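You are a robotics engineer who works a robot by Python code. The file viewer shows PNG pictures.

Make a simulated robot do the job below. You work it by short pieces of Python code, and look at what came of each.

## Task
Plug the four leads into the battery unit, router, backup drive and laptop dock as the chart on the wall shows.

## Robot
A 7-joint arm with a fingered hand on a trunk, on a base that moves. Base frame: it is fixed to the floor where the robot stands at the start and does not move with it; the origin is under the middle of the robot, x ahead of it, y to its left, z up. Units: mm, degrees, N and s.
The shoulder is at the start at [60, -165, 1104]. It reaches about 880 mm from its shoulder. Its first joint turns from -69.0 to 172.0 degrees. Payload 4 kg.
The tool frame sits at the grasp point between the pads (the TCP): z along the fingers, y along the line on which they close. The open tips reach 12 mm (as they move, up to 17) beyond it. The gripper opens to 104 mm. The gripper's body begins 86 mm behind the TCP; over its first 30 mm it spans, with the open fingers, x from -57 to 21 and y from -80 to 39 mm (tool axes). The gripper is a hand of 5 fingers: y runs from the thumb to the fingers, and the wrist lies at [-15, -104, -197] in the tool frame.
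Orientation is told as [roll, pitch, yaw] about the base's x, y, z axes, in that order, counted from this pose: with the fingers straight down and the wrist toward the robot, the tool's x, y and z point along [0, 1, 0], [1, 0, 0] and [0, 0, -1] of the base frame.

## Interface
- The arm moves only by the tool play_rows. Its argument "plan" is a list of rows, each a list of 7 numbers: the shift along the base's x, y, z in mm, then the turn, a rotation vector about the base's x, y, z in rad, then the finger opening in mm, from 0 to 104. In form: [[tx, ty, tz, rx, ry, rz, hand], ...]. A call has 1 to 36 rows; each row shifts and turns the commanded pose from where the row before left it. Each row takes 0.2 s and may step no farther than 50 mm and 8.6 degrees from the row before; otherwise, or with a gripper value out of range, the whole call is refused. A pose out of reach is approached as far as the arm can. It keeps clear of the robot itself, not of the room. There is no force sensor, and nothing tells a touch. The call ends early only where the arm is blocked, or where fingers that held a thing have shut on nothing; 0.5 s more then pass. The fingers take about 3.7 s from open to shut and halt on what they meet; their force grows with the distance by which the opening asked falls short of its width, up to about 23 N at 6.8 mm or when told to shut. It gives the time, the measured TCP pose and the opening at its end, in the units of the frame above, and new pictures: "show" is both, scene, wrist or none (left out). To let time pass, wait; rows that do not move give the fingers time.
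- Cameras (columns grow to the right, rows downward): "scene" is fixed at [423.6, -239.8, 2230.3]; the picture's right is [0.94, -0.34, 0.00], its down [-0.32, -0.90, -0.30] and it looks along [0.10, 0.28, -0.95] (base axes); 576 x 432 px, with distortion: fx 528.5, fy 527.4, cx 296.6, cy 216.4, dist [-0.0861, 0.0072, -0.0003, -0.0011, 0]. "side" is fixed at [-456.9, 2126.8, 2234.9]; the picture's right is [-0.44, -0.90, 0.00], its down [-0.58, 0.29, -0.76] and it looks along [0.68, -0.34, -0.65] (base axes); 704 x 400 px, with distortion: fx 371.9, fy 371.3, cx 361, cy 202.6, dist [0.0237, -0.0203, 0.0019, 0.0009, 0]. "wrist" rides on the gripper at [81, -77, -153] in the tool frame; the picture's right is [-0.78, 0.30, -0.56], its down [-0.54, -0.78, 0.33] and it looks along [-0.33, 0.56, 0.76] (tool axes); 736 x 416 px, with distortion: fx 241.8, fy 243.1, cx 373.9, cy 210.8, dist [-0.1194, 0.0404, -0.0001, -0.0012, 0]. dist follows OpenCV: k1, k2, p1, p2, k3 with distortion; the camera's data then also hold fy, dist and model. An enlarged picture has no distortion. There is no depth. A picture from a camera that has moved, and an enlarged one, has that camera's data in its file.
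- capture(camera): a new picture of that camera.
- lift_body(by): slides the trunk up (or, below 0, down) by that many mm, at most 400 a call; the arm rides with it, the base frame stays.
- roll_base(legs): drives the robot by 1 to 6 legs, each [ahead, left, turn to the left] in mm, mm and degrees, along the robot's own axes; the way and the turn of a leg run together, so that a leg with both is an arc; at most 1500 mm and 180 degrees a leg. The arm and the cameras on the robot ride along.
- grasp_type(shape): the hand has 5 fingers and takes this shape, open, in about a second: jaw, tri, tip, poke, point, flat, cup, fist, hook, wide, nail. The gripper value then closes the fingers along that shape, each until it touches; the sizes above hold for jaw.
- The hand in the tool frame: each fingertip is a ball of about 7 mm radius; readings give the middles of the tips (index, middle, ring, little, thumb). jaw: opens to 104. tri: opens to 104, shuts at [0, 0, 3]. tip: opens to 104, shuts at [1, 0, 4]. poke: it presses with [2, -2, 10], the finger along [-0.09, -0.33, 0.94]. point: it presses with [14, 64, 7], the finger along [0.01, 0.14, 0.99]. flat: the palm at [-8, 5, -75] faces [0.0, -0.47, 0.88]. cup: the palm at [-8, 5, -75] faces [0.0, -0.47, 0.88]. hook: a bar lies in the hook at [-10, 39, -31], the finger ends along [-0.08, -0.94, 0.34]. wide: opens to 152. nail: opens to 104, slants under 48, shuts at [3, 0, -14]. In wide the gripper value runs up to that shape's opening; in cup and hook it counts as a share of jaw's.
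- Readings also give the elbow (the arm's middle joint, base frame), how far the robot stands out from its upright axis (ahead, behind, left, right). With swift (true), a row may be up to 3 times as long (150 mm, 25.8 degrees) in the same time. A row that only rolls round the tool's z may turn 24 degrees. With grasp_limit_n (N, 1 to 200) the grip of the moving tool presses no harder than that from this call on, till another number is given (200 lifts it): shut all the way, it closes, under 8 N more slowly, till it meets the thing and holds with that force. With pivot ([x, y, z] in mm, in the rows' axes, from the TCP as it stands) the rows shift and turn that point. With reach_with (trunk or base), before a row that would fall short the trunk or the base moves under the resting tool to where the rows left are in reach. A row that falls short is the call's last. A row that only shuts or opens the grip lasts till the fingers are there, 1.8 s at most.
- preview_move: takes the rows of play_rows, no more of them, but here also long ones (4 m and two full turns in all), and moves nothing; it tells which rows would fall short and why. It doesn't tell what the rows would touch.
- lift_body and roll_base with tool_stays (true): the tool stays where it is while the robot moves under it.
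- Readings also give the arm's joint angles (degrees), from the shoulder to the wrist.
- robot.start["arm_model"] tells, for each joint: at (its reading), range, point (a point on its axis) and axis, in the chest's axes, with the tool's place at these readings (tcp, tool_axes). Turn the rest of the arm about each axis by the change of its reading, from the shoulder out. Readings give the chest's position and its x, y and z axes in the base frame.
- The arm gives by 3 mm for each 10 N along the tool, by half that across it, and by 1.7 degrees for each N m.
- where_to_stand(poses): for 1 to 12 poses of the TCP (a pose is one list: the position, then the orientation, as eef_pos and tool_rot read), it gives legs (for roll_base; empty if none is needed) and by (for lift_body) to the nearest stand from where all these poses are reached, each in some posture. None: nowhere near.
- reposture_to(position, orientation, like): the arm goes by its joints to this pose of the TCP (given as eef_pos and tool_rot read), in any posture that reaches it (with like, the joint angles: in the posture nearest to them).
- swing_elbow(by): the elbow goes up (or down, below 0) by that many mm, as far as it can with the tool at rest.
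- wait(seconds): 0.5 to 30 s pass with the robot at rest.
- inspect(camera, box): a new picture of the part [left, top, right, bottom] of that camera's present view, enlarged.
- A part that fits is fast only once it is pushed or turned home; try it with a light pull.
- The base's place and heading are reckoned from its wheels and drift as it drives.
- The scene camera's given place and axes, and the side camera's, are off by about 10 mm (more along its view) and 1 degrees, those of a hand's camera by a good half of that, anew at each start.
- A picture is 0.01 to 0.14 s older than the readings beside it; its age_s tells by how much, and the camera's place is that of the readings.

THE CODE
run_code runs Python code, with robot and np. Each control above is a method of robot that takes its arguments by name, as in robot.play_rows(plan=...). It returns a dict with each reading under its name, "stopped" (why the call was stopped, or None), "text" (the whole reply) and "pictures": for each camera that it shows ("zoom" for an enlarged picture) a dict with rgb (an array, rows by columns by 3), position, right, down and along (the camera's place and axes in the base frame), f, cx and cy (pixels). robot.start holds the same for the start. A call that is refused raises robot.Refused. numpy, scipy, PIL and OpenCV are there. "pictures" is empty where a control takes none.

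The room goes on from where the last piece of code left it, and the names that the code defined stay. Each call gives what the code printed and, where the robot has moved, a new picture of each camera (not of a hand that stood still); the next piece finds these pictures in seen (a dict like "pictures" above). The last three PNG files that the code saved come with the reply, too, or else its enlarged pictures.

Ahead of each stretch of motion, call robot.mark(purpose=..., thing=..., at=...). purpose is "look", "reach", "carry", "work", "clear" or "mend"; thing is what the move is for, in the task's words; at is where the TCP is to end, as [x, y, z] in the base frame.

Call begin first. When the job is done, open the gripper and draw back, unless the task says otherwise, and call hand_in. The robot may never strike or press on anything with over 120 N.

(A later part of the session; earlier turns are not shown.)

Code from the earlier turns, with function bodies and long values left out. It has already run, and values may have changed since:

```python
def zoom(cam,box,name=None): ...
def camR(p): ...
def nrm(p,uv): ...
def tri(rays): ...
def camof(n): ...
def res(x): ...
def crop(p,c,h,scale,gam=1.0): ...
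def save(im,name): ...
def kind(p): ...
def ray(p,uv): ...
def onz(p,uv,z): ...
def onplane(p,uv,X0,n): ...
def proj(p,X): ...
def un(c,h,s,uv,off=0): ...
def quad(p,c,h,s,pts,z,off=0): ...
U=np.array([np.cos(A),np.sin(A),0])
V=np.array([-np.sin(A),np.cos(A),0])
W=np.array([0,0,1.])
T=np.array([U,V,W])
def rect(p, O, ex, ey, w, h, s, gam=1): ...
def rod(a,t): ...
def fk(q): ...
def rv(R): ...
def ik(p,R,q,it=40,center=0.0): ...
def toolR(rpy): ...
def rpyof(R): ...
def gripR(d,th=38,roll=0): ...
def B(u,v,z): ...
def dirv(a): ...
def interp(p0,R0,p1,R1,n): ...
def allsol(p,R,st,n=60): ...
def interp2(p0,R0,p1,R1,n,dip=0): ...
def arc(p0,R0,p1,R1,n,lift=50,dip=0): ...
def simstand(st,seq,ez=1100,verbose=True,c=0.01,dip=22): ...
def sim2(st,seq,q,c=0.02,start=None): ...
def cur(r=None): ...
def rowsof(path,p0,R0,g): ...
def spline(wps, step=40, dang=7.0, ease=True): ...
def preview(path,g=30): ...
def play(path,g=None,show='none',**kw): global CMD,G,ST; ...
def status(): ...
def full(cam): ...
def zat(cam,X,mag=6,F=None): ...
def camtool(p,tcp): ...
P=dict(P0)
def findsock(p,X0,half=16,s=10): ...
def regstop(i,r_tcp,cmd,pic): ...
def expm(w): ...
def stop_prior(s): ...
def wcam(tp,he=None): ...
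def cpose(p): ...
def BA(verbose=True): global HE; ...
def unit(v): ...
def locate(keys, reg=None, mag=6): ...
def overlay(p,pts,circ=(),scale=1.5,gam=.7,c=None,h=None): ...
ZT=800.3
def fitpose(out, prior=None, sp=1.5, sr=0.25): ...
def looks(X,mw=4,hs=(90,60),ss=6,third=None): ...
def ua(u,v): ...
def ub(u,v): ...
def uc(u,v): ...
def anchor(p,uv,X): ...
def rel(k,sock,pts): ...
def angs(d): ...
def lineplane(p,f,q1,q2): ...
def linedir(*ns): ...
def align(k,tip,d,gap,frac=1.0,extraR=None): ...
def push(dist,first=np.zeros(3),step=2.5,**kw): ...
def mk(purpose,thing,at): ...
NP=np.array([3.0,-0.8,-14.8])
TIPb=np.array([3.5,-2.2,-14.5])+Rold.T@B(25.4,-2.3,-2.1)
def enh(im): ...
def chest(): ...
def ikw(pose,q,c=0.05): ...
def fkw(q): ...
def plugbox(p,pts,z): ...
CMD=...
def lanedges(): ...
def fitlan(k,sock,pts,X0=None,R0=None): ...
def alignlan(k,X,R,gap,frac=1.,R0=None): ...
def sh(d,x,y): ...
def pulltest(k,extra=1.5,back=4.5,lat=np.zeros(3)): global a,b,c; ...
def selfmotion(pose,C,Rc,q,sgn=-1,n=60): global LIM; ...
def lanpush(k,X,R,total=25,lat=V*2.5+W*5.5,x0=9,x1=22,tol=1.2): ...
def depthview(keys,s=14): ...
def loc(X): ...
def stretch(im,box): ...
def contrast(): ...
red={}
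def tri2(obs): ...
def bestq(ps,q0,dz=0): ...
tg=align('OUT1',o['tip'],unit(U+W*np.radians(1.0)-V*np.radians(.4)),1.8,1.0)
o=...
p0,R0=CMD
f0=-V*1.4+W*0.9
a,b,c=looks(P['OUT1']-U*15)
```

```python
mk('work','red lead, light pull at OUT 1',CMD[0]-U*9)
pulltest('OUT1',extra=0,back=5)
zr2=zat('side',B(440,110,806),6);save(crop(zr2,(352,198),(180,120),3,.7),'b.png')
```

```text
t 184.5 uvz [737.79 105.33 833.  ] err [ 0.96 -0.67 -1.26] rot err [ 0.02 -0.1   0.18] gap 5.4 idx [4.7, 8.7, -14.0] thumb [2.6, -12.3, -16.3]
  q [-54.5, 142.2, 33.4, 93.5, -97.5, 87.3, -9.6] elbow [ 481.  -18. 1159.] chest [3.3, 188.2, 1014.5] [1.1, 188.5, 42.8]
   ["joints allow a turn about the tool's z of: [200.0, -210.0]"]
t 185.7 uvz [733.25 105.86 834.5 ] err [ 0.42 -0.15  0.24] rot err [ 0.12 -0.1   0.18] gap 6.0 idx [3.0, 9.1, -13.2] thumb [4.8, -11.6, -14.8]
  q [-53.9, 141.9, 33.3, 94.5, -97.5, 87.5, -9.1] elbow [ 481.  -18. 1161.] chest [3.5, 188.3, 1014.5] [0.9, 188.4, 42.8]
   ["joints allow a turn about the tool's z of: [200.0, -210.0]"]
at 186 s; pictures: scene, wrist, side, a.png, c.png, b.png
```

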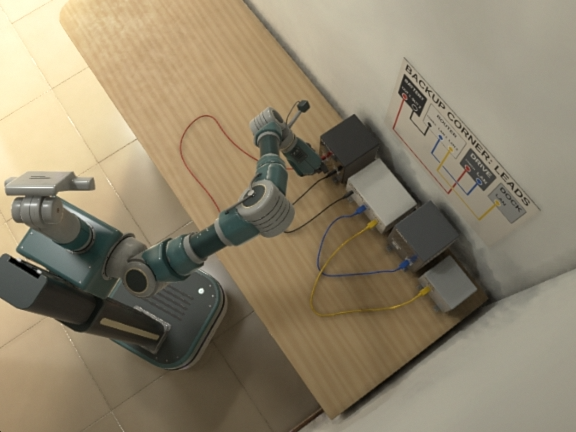

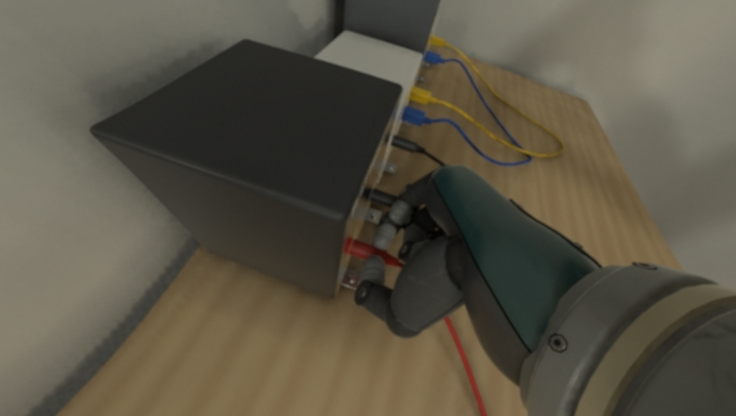

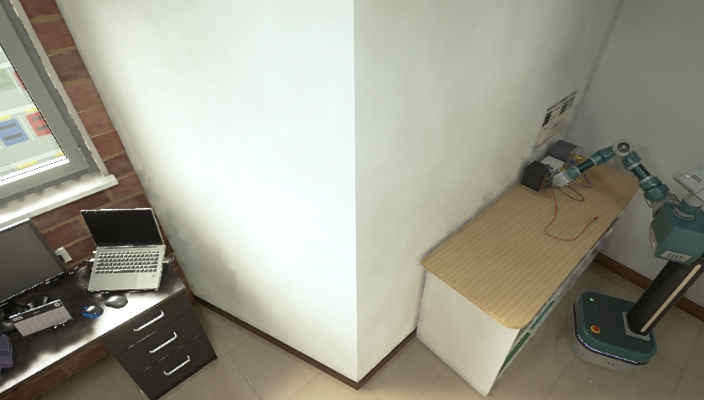

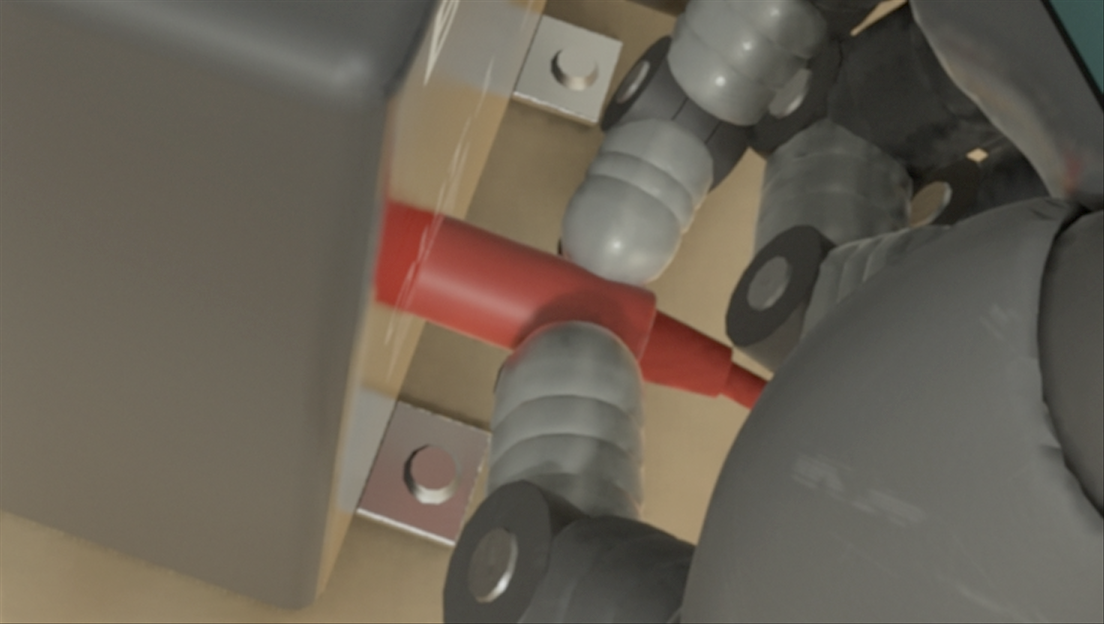

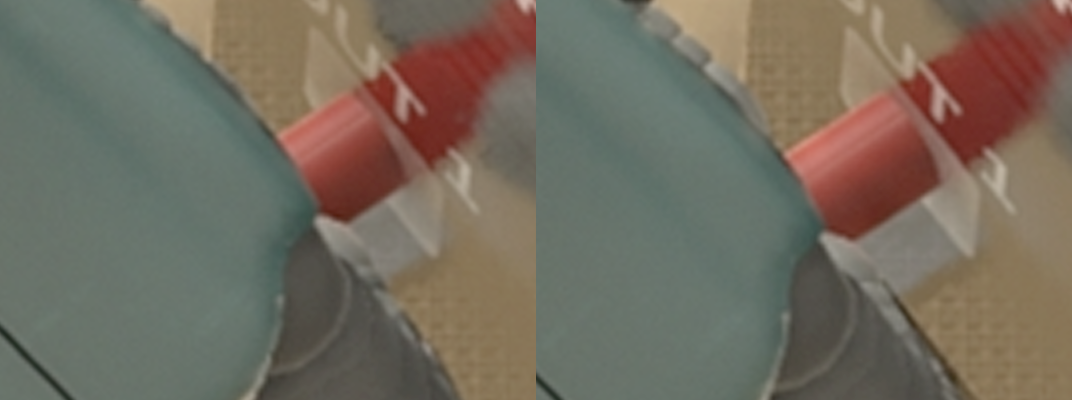

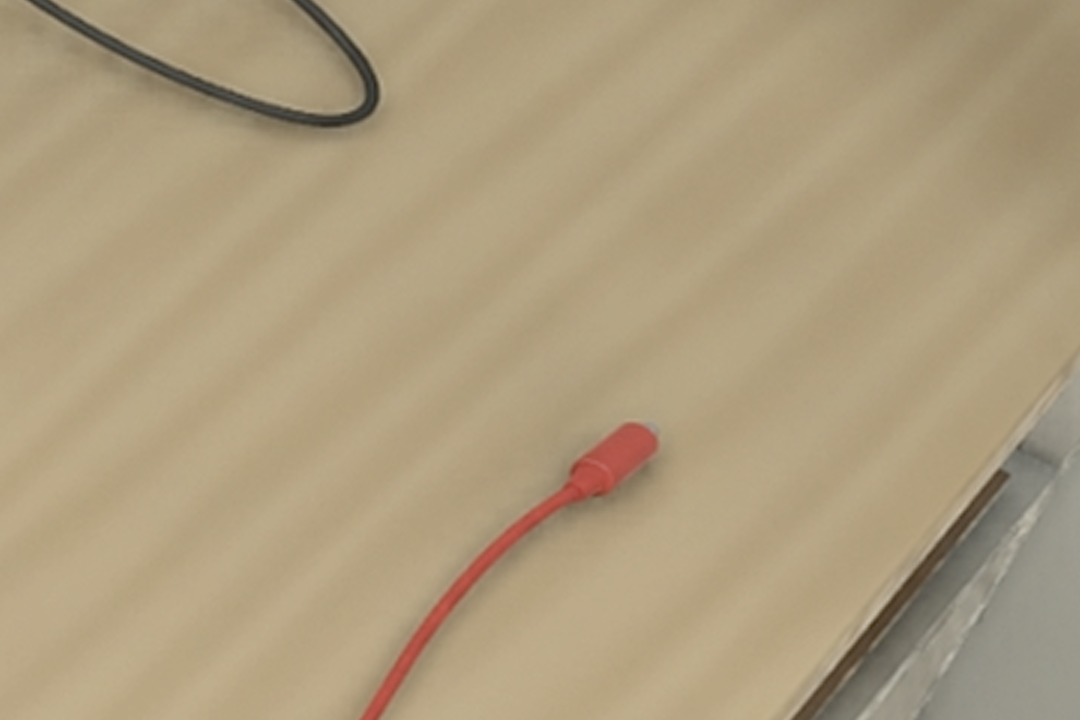

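```python
zr2=zat('side',B(435,130,806),6);save(crop(zr2,(352,198),(90,60),6,.7),'b.png')
zr=zat('scene',B(435,130,806),6);save(crop(zr,(288,217),(120,90),4,.7),'c.png')
```

```text
at 186 s; pictures: b.png, c.png
```

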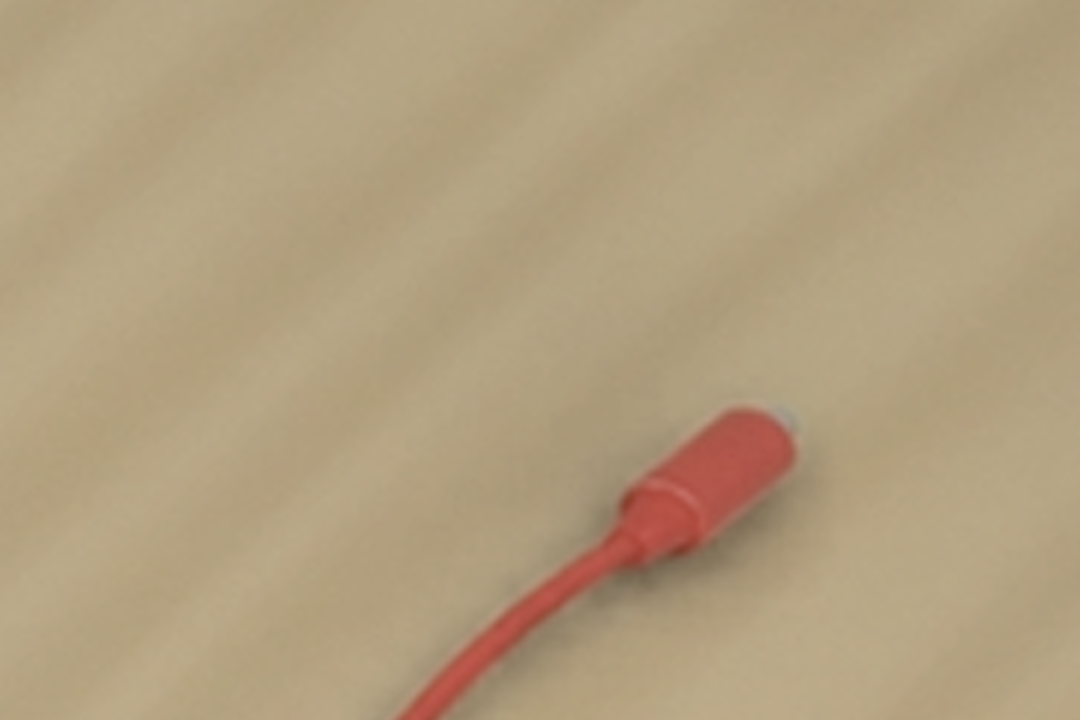

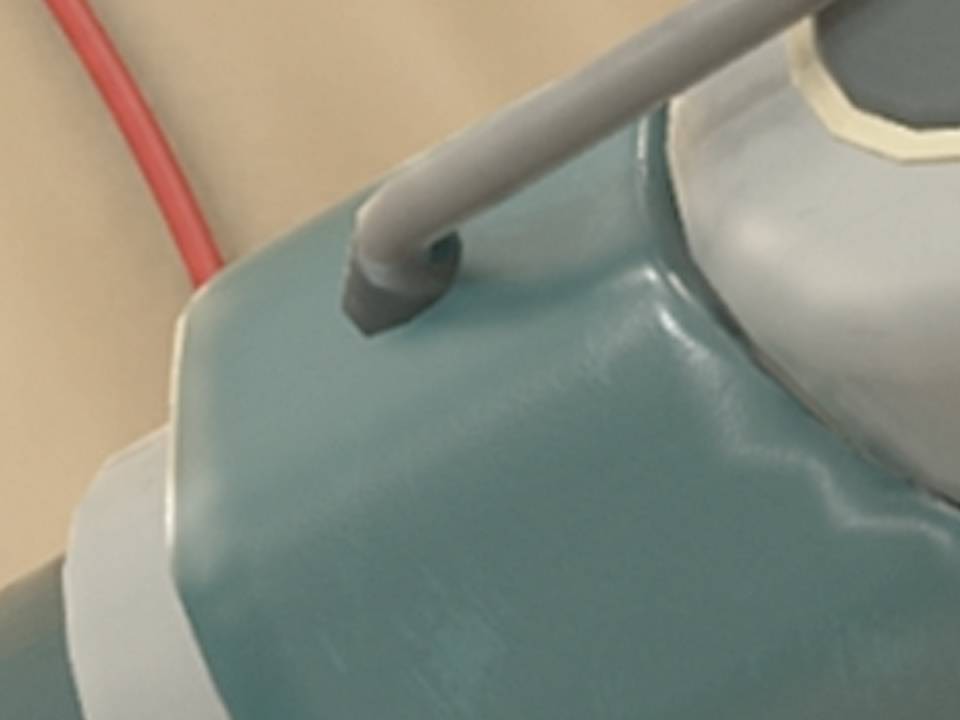

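```python
FB,dB=red['B'];FB=FB-U*1.2;LB=np.cross(W,dB)
RgB=gripR(dB,28,-1.8);gpB=FB-18*dB;gpB[2]=ZT+7.6;tB=gpB-RgB@NP+U*1.5+V*1.8
p0,R0=CMD
up=[(p0+W*6-U*1,R0),(p0+W*17-U*6,R0)]
wp=[up[-1],(p0+W*32-U*45-V*3,R0),(B(535,92,860),gripR(dirv(-50),28,-1.5)),(tB+W*42+U*10,RgB),(tB+W*13,RgB)]
path=spline(wp,45,7.5)
rp=robot.preview_move(plan=rowsof(up+path,*cur(),0))['text'].split('\n')[0];print(rp,len(path))
if rp.startswith('every'):
    mk('clear','red lead at OUT 1',wp[1][0])
    play([CMD]+up,21)
    mk('reach','red lead, second plug',tB)
    play(path,21)
    a,b,c=looks(FB-15*dB+W*8,mw=3)
```

```text
every row is in reach 16
t 187.6 uvz [725.58 105.03 850.5 ] err [-1.24 -0.98 -0.76] rot err [ 0.12 -0.1   0.08] gap 21.3 idx [3.2, 17.8, -14.1] thumb [2.9, -17.2, -14.1]
  q [-51.4, 141.6, 33.3, 96.0, -96.4, 88.9, -9.6] elbow [ 471.  -23. 1171.] chest [3.1, 188.2, 1014.5] [0.8, 188.4, 42.8]
   ["joints allow a turn about the tool's z of: [210.0, -200.0]"]
t 191.3 uvz [412.04 134.89 807.  ] err [-1.69  1.36  0.54] rot err [-0.28  0.22  0.  ] gap 21.3 idx [3.2, 17.8, -14.1] thumb [2.9, -17.2, -14.1]
  q [-55.3, 139.9, 36.7, 114.7, -36.9, 85.6, 83.9] elbow [ 479.  -24. 1153.] chest [2.8, 188.5, 1014.9] [0.9, 188.4, 42.8]
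   ["joints allow a turn about the tool's z of: [90.0, -40.0]"]
at 191 s; pictures: scene, wrist, side, a.png, b.png, c.png
```

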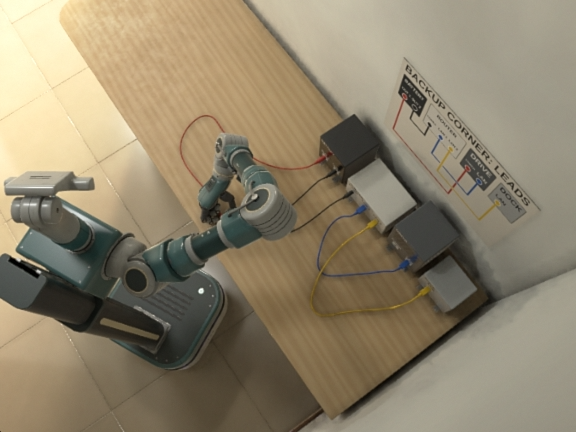

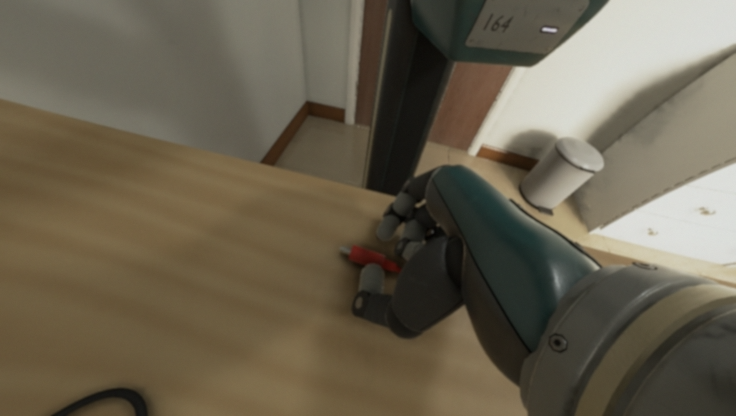

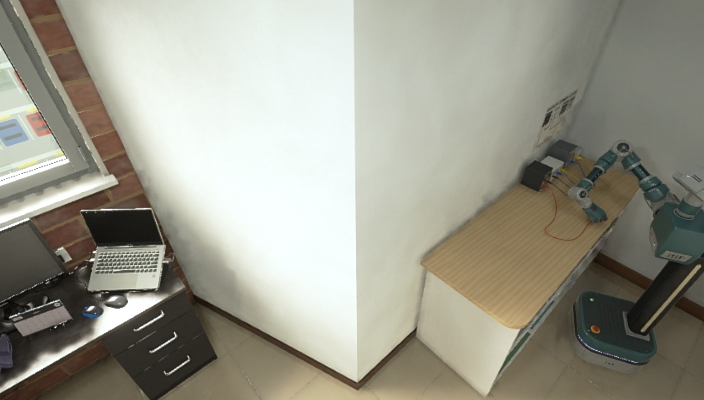

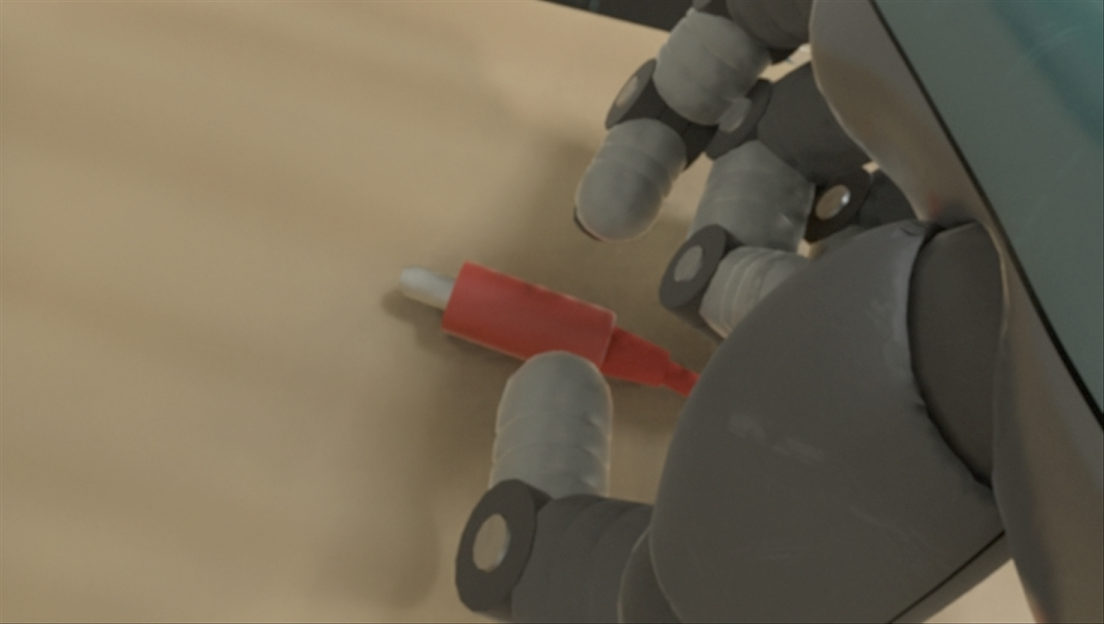

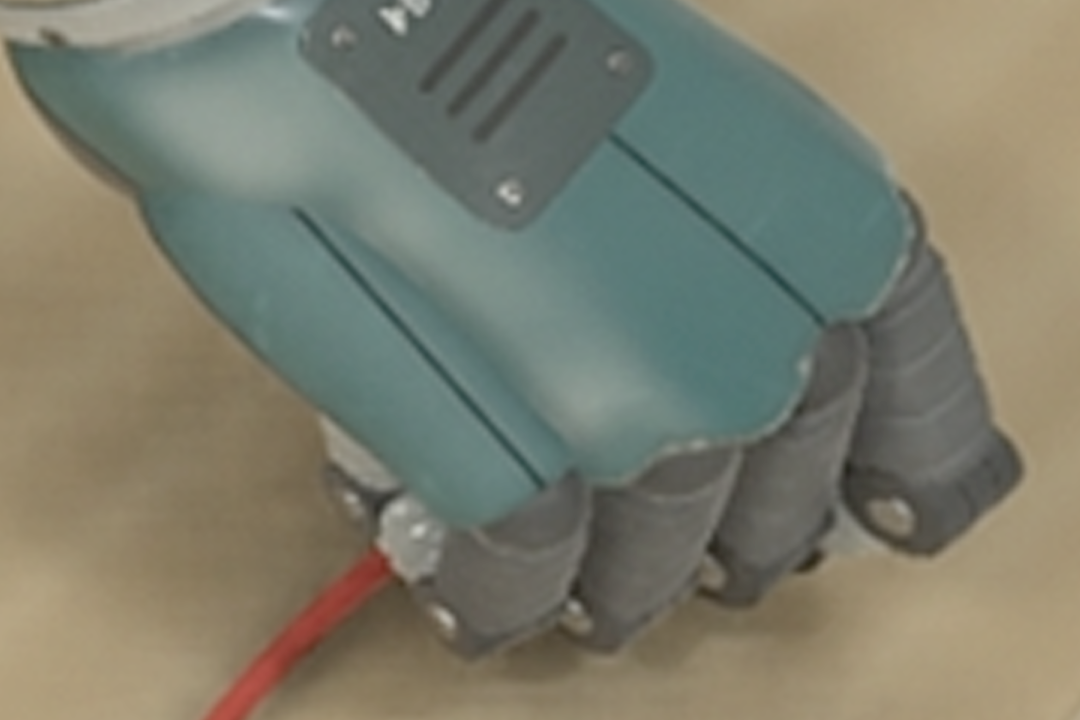

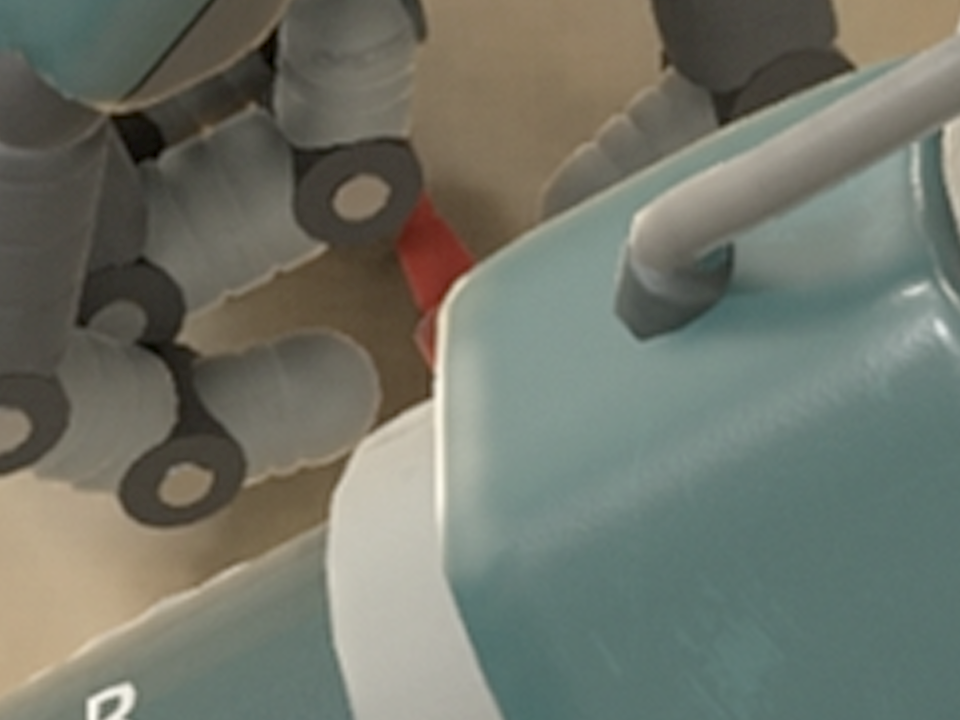

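```python
Fw=onz(a,ua(453,296),ZT+5.5);Rw=onz(a,ua(606,348),ZT+5.5);Tw=onz(a,ua(401,279),ZT+5.5)
print(T@(Fw-FB),np.degrees(np.arctan2((Tw-Rw)@V,(Tw-Rw)@U)))
e=Fw-FB;e=e-U*(e@U)*0.35
gpB=FB+e-18*dB;gpB[2]=ZT+7.5;tg=gpB-RgB@NP;print(T@(tg-tB))
if np.linalg.norm(tg-tB)<5:
    play([(tg+W*9,RgB),(tg+W*3,RgB),(tg,RgB),(tg,RgB),(tg,RgB),(tg,RgB)],[21,21,21,21,0,0],grasp_limit_n=5)
    a,b,c=looks(FB-15*dB+W*8,mw=3)
```

```text
[ 0.77 -1.24  0.  ] -94.44127854674332
[-1.   -3.04 -0.1 ]
t 193.7 uvz [410.55 129.59 793.9 ] err [-2.18 -0.89  0.54] rot err [-0.11 -0.09 -0.1 ] gap 7.6 idx [5.2, 9.9, -13.5] thumb [3.3, -12.9, -15.5]
  q [-56.3, 139.5, 35.7, 115.2, -38.4, 84.0, 83.4] elbow [ 479.  -29. 1149.] chest [3.2, 187.9, 1014.0] [0.9, 188.4, 42.8]
   ["joints allow a turn about the tool's z of: [90.0, -40.0]"]
at 194 s; pictures: scene, wrist, side, a.png, b.png, c.png
```

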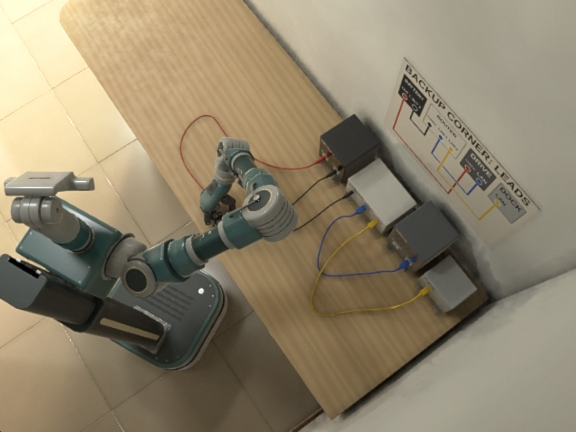

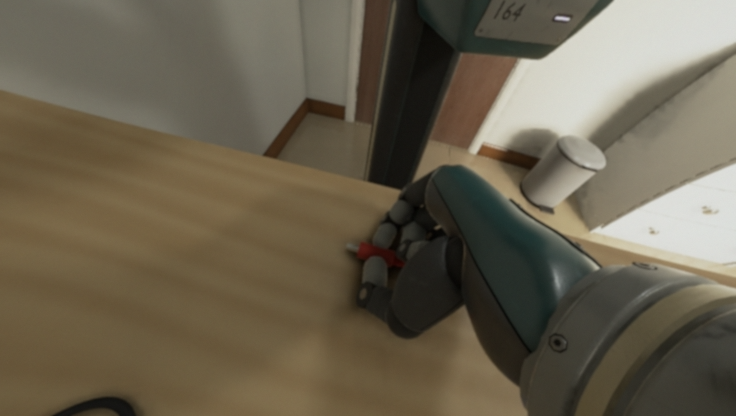

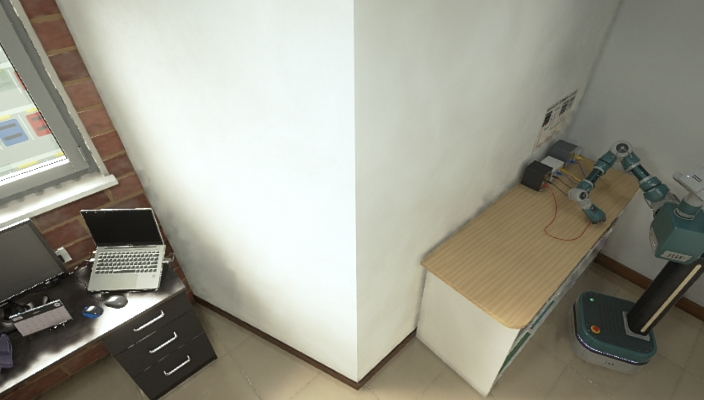

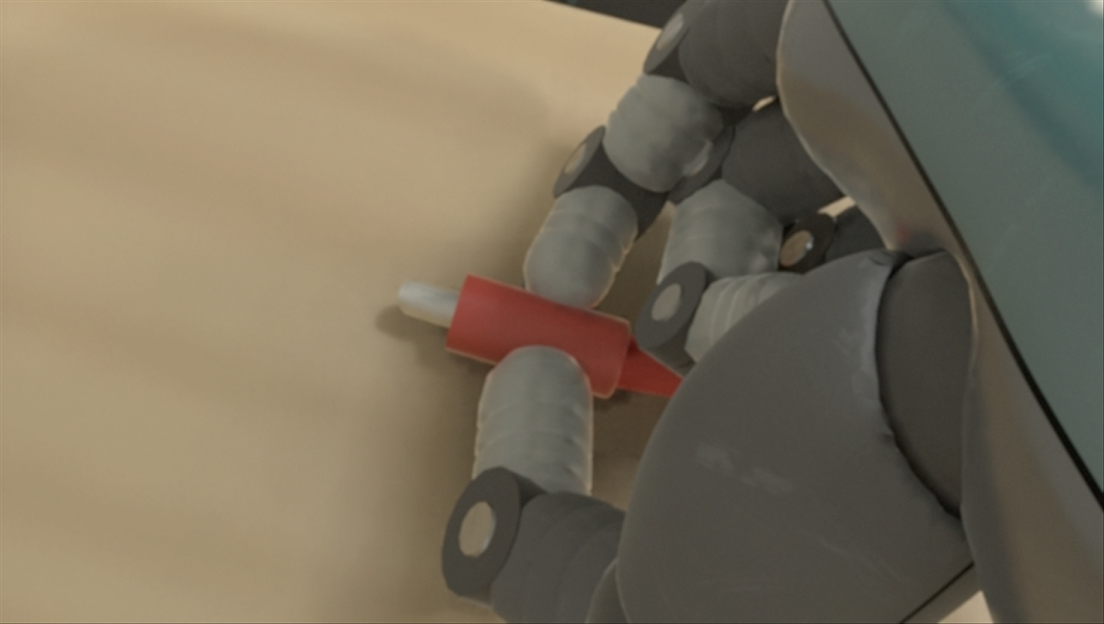

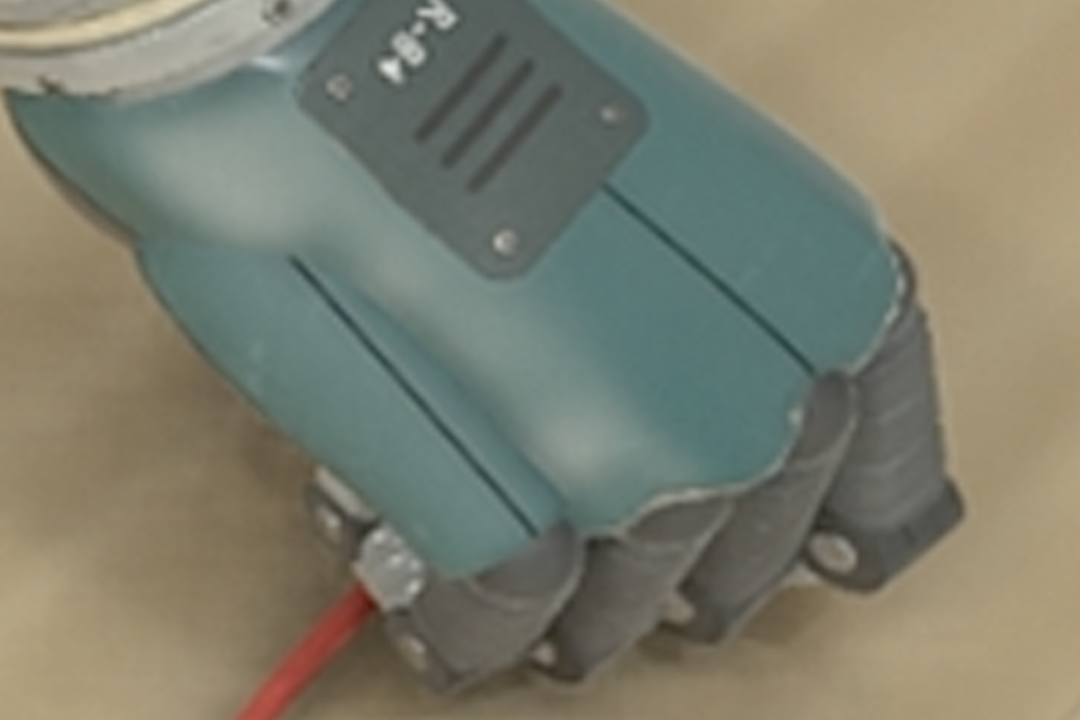

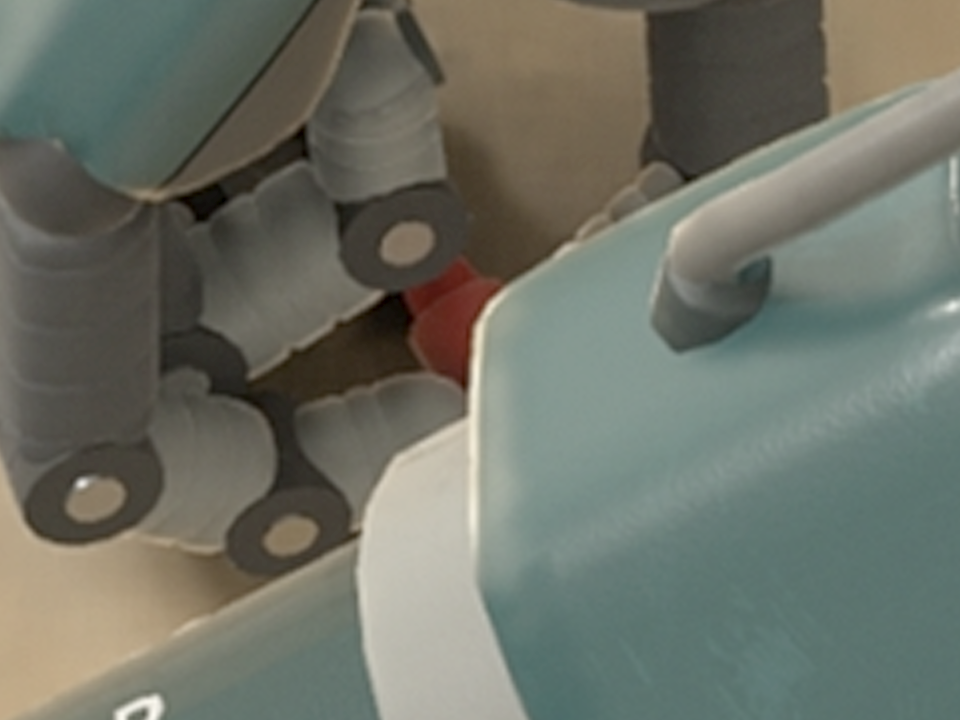

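```python
RtB=gripR(dirv(-1.5),27.3,-1.0);TIP2=TIPb-RtB.T@U*2.0;pD=P['DP']-U*9-RtB@TIP2+V*1.0
mk('carry','red lead to drive POWER',pD)
p0,R0=CMD
lift=[(p0,R0),(p0+W*1,R0),(p0+W*5,R0),(p0+W*12,R0),(p0+W*22-V*2,R0)]
wp2=[lift[-1],(B(440,-50,868),gripR(dirv(-70),27.5,-1.5)),(B(560,-190,885),gripR(dirv(-28),27.5,-1.5)),(pD-U*40+W*22,RtB),(pD,RtB)]
path2=spline(wp2,36,7);path2=path2[:-1]+interp(*path2[-2],*path2[-1],2)
rp=robot.preview_move(plan=rowsof(lift+path2+[(pD+U*27,RtB)],*cur(),0))['text'].split('\n')[0];print(rp,len(lift+path2))
if rp.startswith('every'):
    play(lift+path2,0,grasp_limit_n=200)
    a,b,c=looks(P['DP']-U*15)
```

```text
every row is in reach 24
t 199.0 uvz [ 719.15 -215.34  831.4 ] err [-0.75 -1.16 -1.09] rot err [ 0.1  0.1 -0.1] gap 4.4 idx [3.6, 8.8, -12.6] thumb [3.3, -11.8, -15.5]
  q [-4.2, 112.5, -20.4, 98.1, -118.6, 70.0, -32.7] elbow [ 344. -213. 1135.] chest [4.2, 186.8, 1013.3] [0.9, 188.4, 42.8]
   ["joints allow a turn about the tool's z of: [260.0, -220.0]"]
at 199 s; pictures: scene, wrist, side, a.png, b.png, c.png
```

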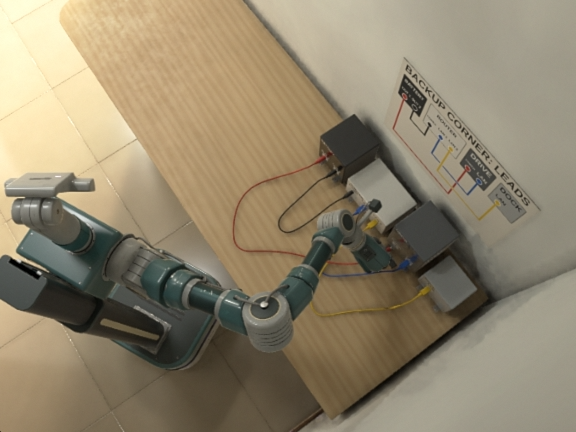

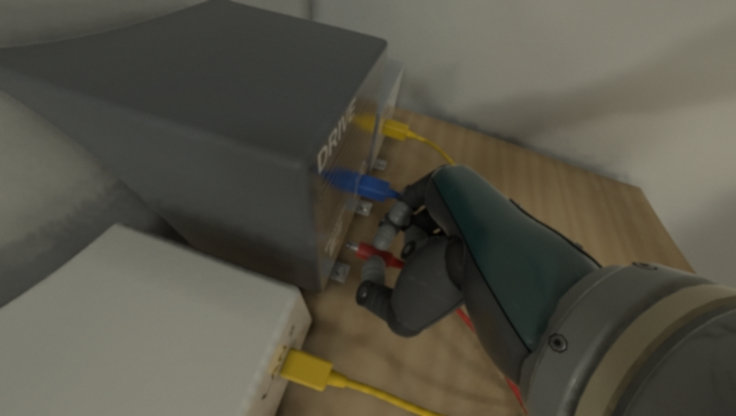

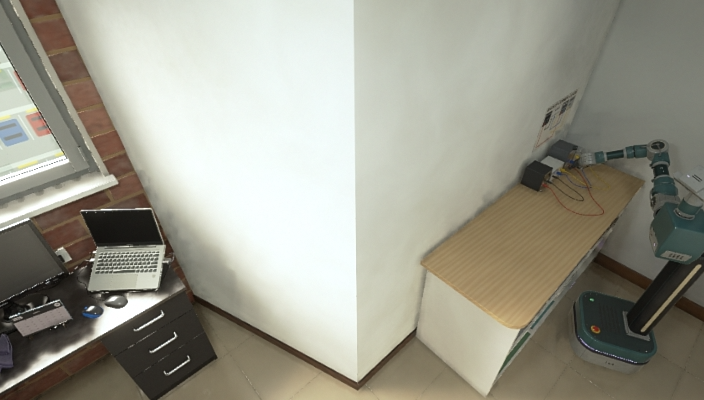

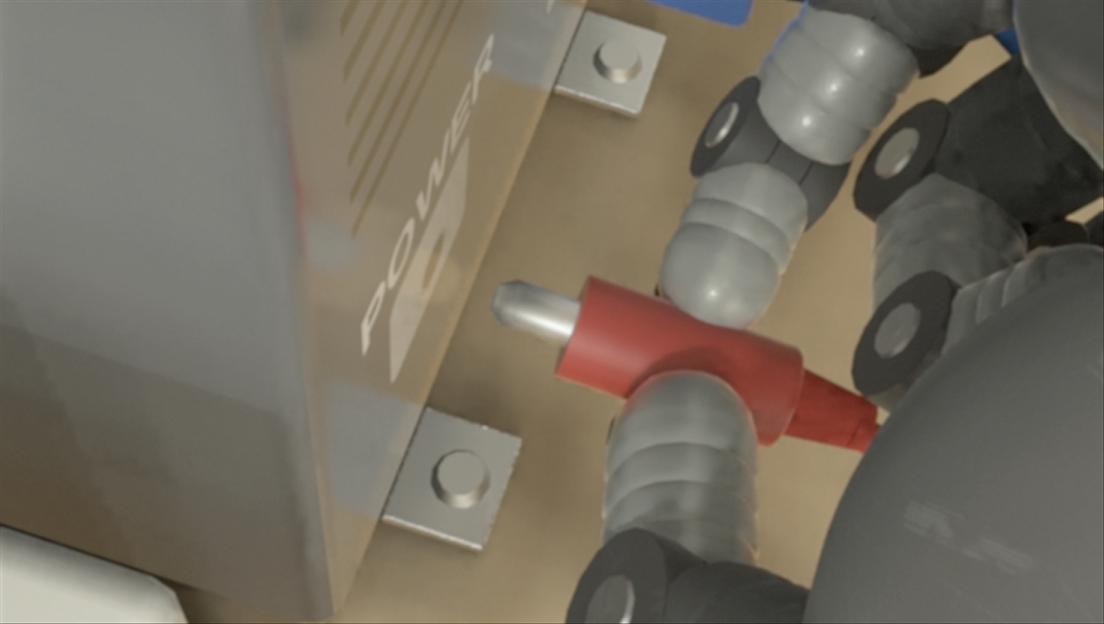

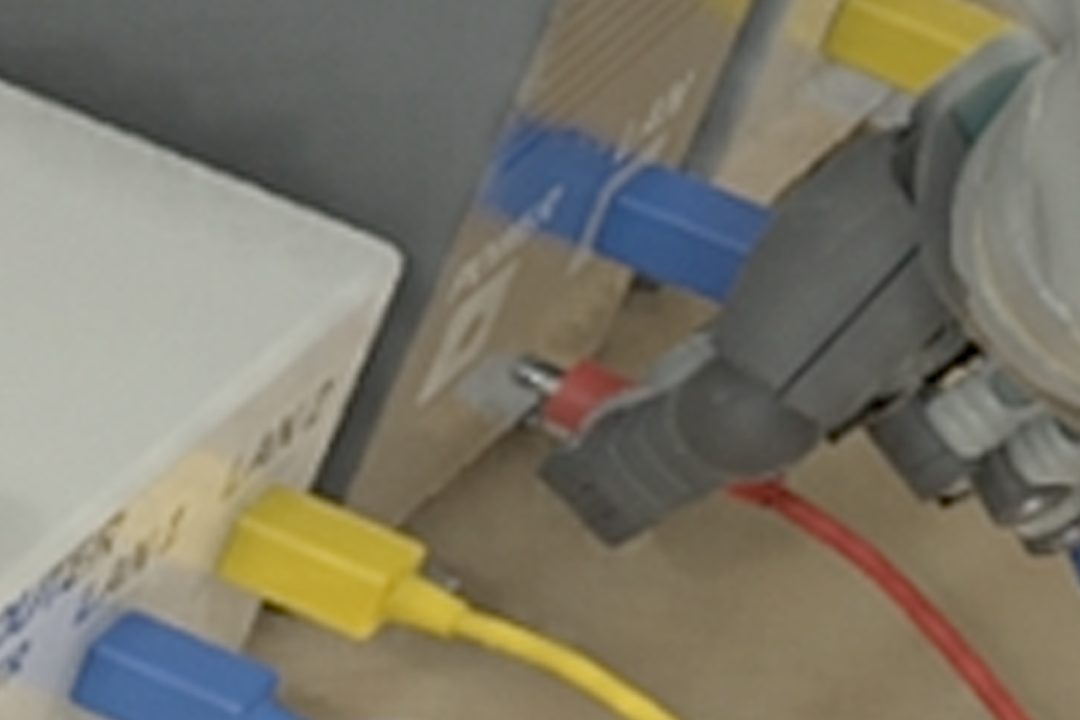

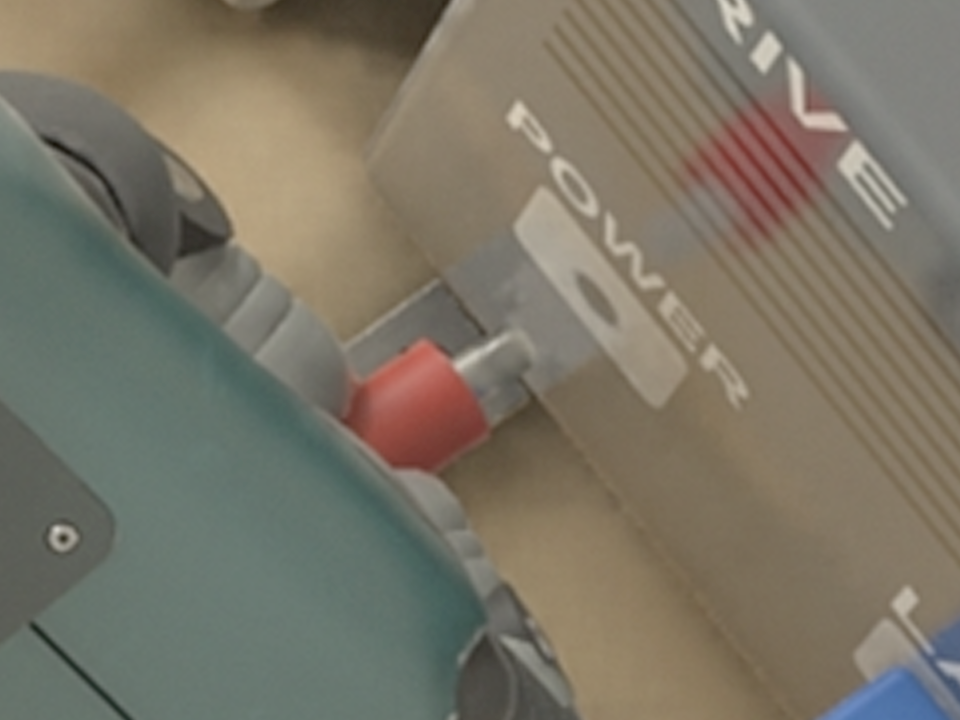

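```python
o=rel('DP',dict(a=(432.5,260),b=(467,333),c=(597,298)),dict(tip=dict(a=(492,299),b=(513,366),c=(529,341)),front=dict(a=(573,324),b=(566,393),c=(456,387))))
na=lineplane(a,ua,(492,299),(788,398));nc=lineplane(c,uc,(529,341),(390,428));nb=lineplane(b,ub,(513,366),(775,497))
for dd in (linedir(na,nc),linedir(na,nc,nb),linedir(na,nb),unit(o['tip']-o['front'])): print(np.degrees(np.arcsin(T@dd))[1:])
o2=rel('DP',{},dict(tip=dict(b=(513,366),c=(529,341))))
```

```text
anchor a [-0.75  0.56 -0.4 ]
anchor b [-0.17 -0.07  0.04]
anchor c [-0.   -0.04 -0.  ]
tip [-7.67  0.93 -2.85] res [0.07 1.33 0.13]
front [-17.38   1.3   -1.95] res [0.02 0.81 0.2 ]
[-3.23 -5.38]
[-2.59  1.57]
[2.14 6.02]
[-2.16 -5.31]
tip [-8.14  0.71 -1.8 ] res [0.61 0.09]
at 199 s; pictures: none, as the robot has not moved
```

```python
tip=P['DP']+np.array([-7.8,0.9,-2.4])@T
tg=align('DP',tip,unit(U-V*np.radians(1.0)-W*np.radians(.5)),2.2,1.0)
play(interp(*CMD,*tg,3)+[tg],0)
a,b,c=looks(P['DP']-U*15)
```

```text
t 200.5 uvz [ 725.02 -215.95  833.9 ] err [-0.59 -0.5  -0.8 ] rot err [ 0.19  0.1  -0.09] gap 4.8 idx [4.6, 8.0, -13.7] thumb [2.8, -12.2, -14.5]
  q [-4.5, 112.1, -19.9, 97.1, -119.0, 68.9, -33.8] elbow [ 349. -211. 1135.] chest [4.1, 186.9, 1013.3] [0.9, 188.4, 42.8]
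   ["joints allow a turn about the tool's z of: [260.0, -220.0]"]
at 201 s; pictures: scene, wrist, side, a.png, b.png, c.png
```

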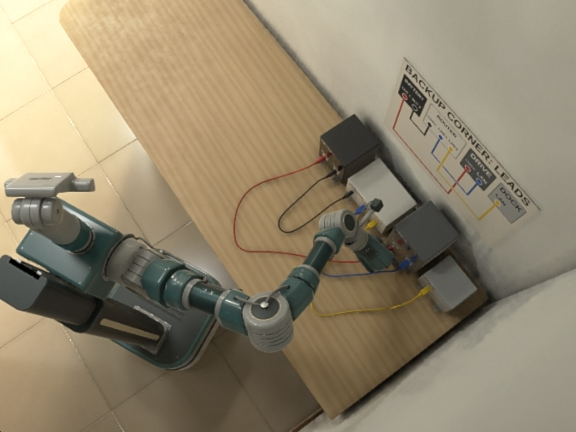

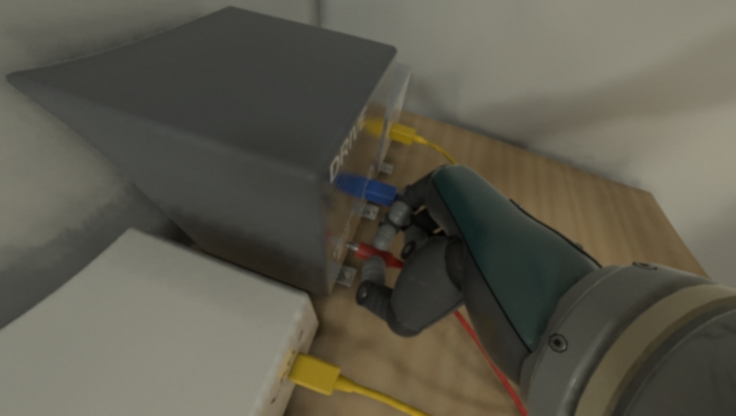

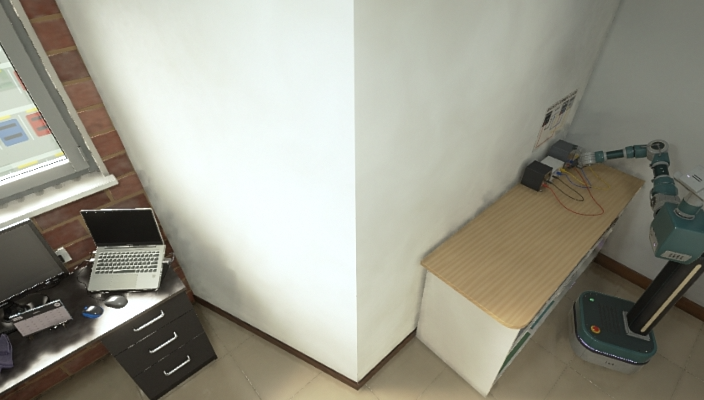

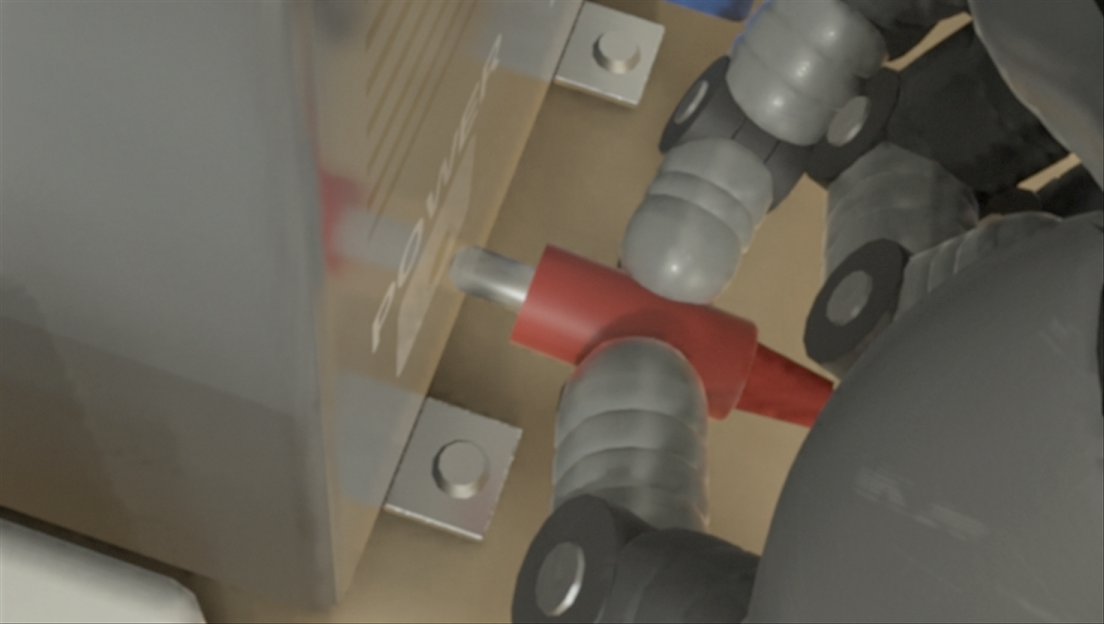

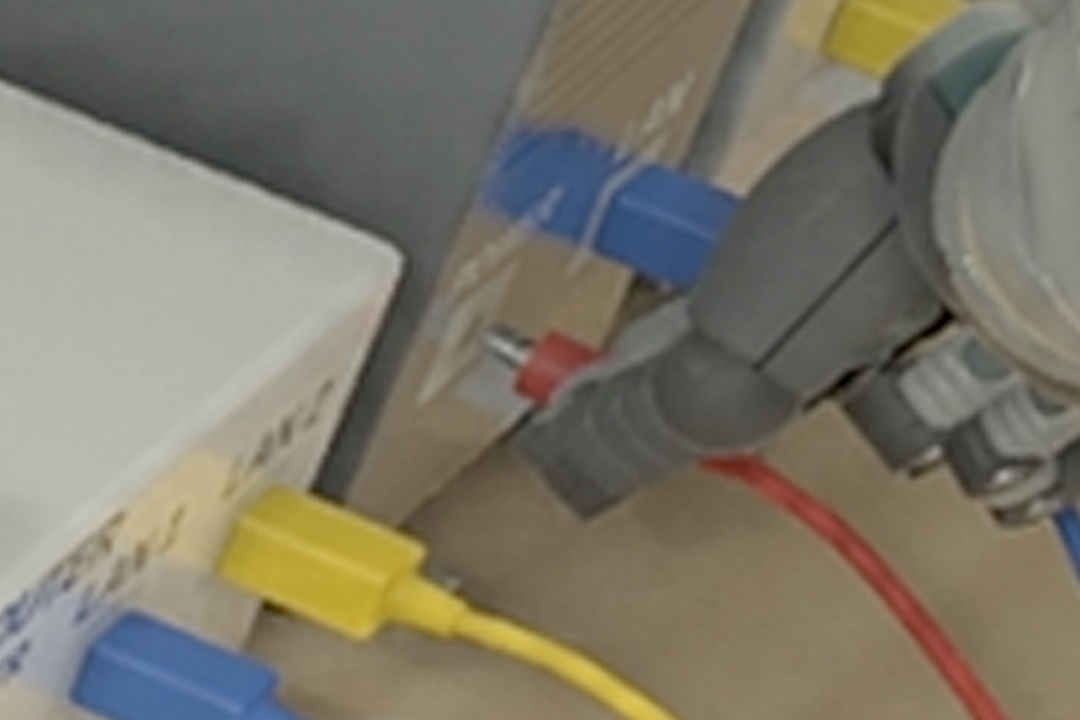

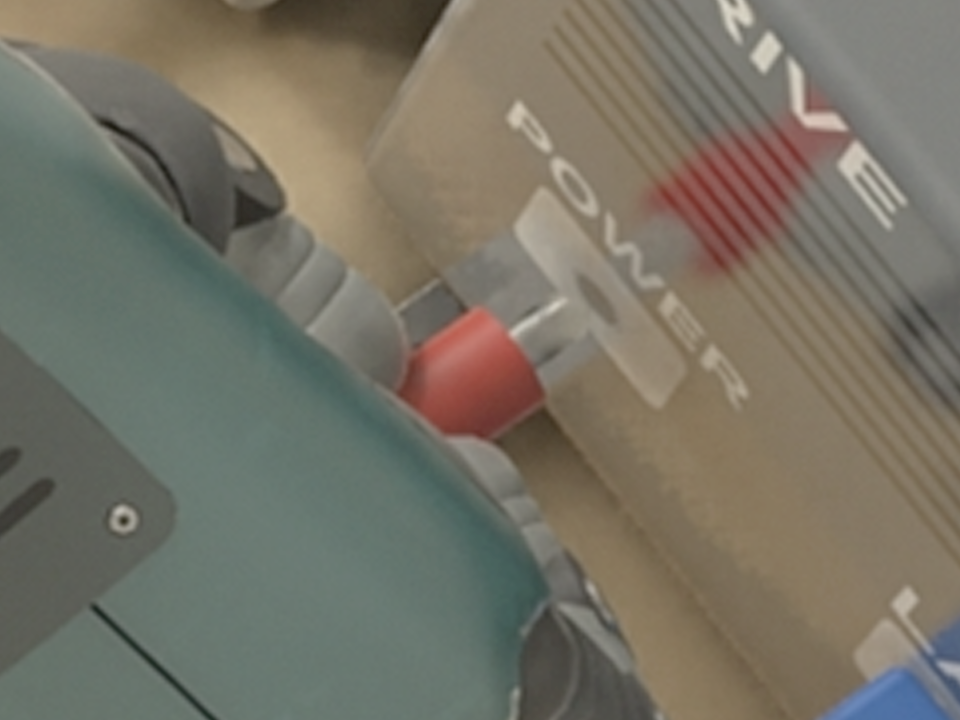

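```python
o=rel('DP',dict(a=(438,255.5),b=(467,333),c=(597,298)),dict(tip=dict(a=(450,266),b=(482,337),c=(585,308))))
off=T@(o['tip']-P['DP'])
if np.linalg.norm(off[1:])<1.6:
    mk('work','red lead into drive POWER',CMD[0]+U*18)
    push(18,first=-(V*off[1]+W*off[2])*.7,step=2.0)
    a,b,c=looks(P['DP']-U*15)
```

```text
anchor a [ 0.19  1.23 -0.56]
anchor b [-0.17 -0.07  0.04]
anchor c [-0.   -0.04 -0.  ]
tip [-1.6   0.23 -0.91] res [0.1  1.41 0.31]
t 202.8 uvz [ 739.  -216.7  834.2] err [-4.61 -1.09 -1.14] rot err [ 0.19  0.1  -0.09] gap 4.6 idx [4.1, 8.9, -13.6] thumb [0.9, -11.8, -14.9]
  q [-9.4, 110.8, -14.1, 93.4, -118.7, 69.3, -36.0] elbow [ 359. -208. 1128.] chest [2.4, 187.1, 1013.7] [0.8, 188.4, 42.8]
   ["joints allow a turn about the tool's z of: [260.0, -220.0]"]
at 203 s; pictures: scene, wrist, side, a.png, b.png, c.png
```

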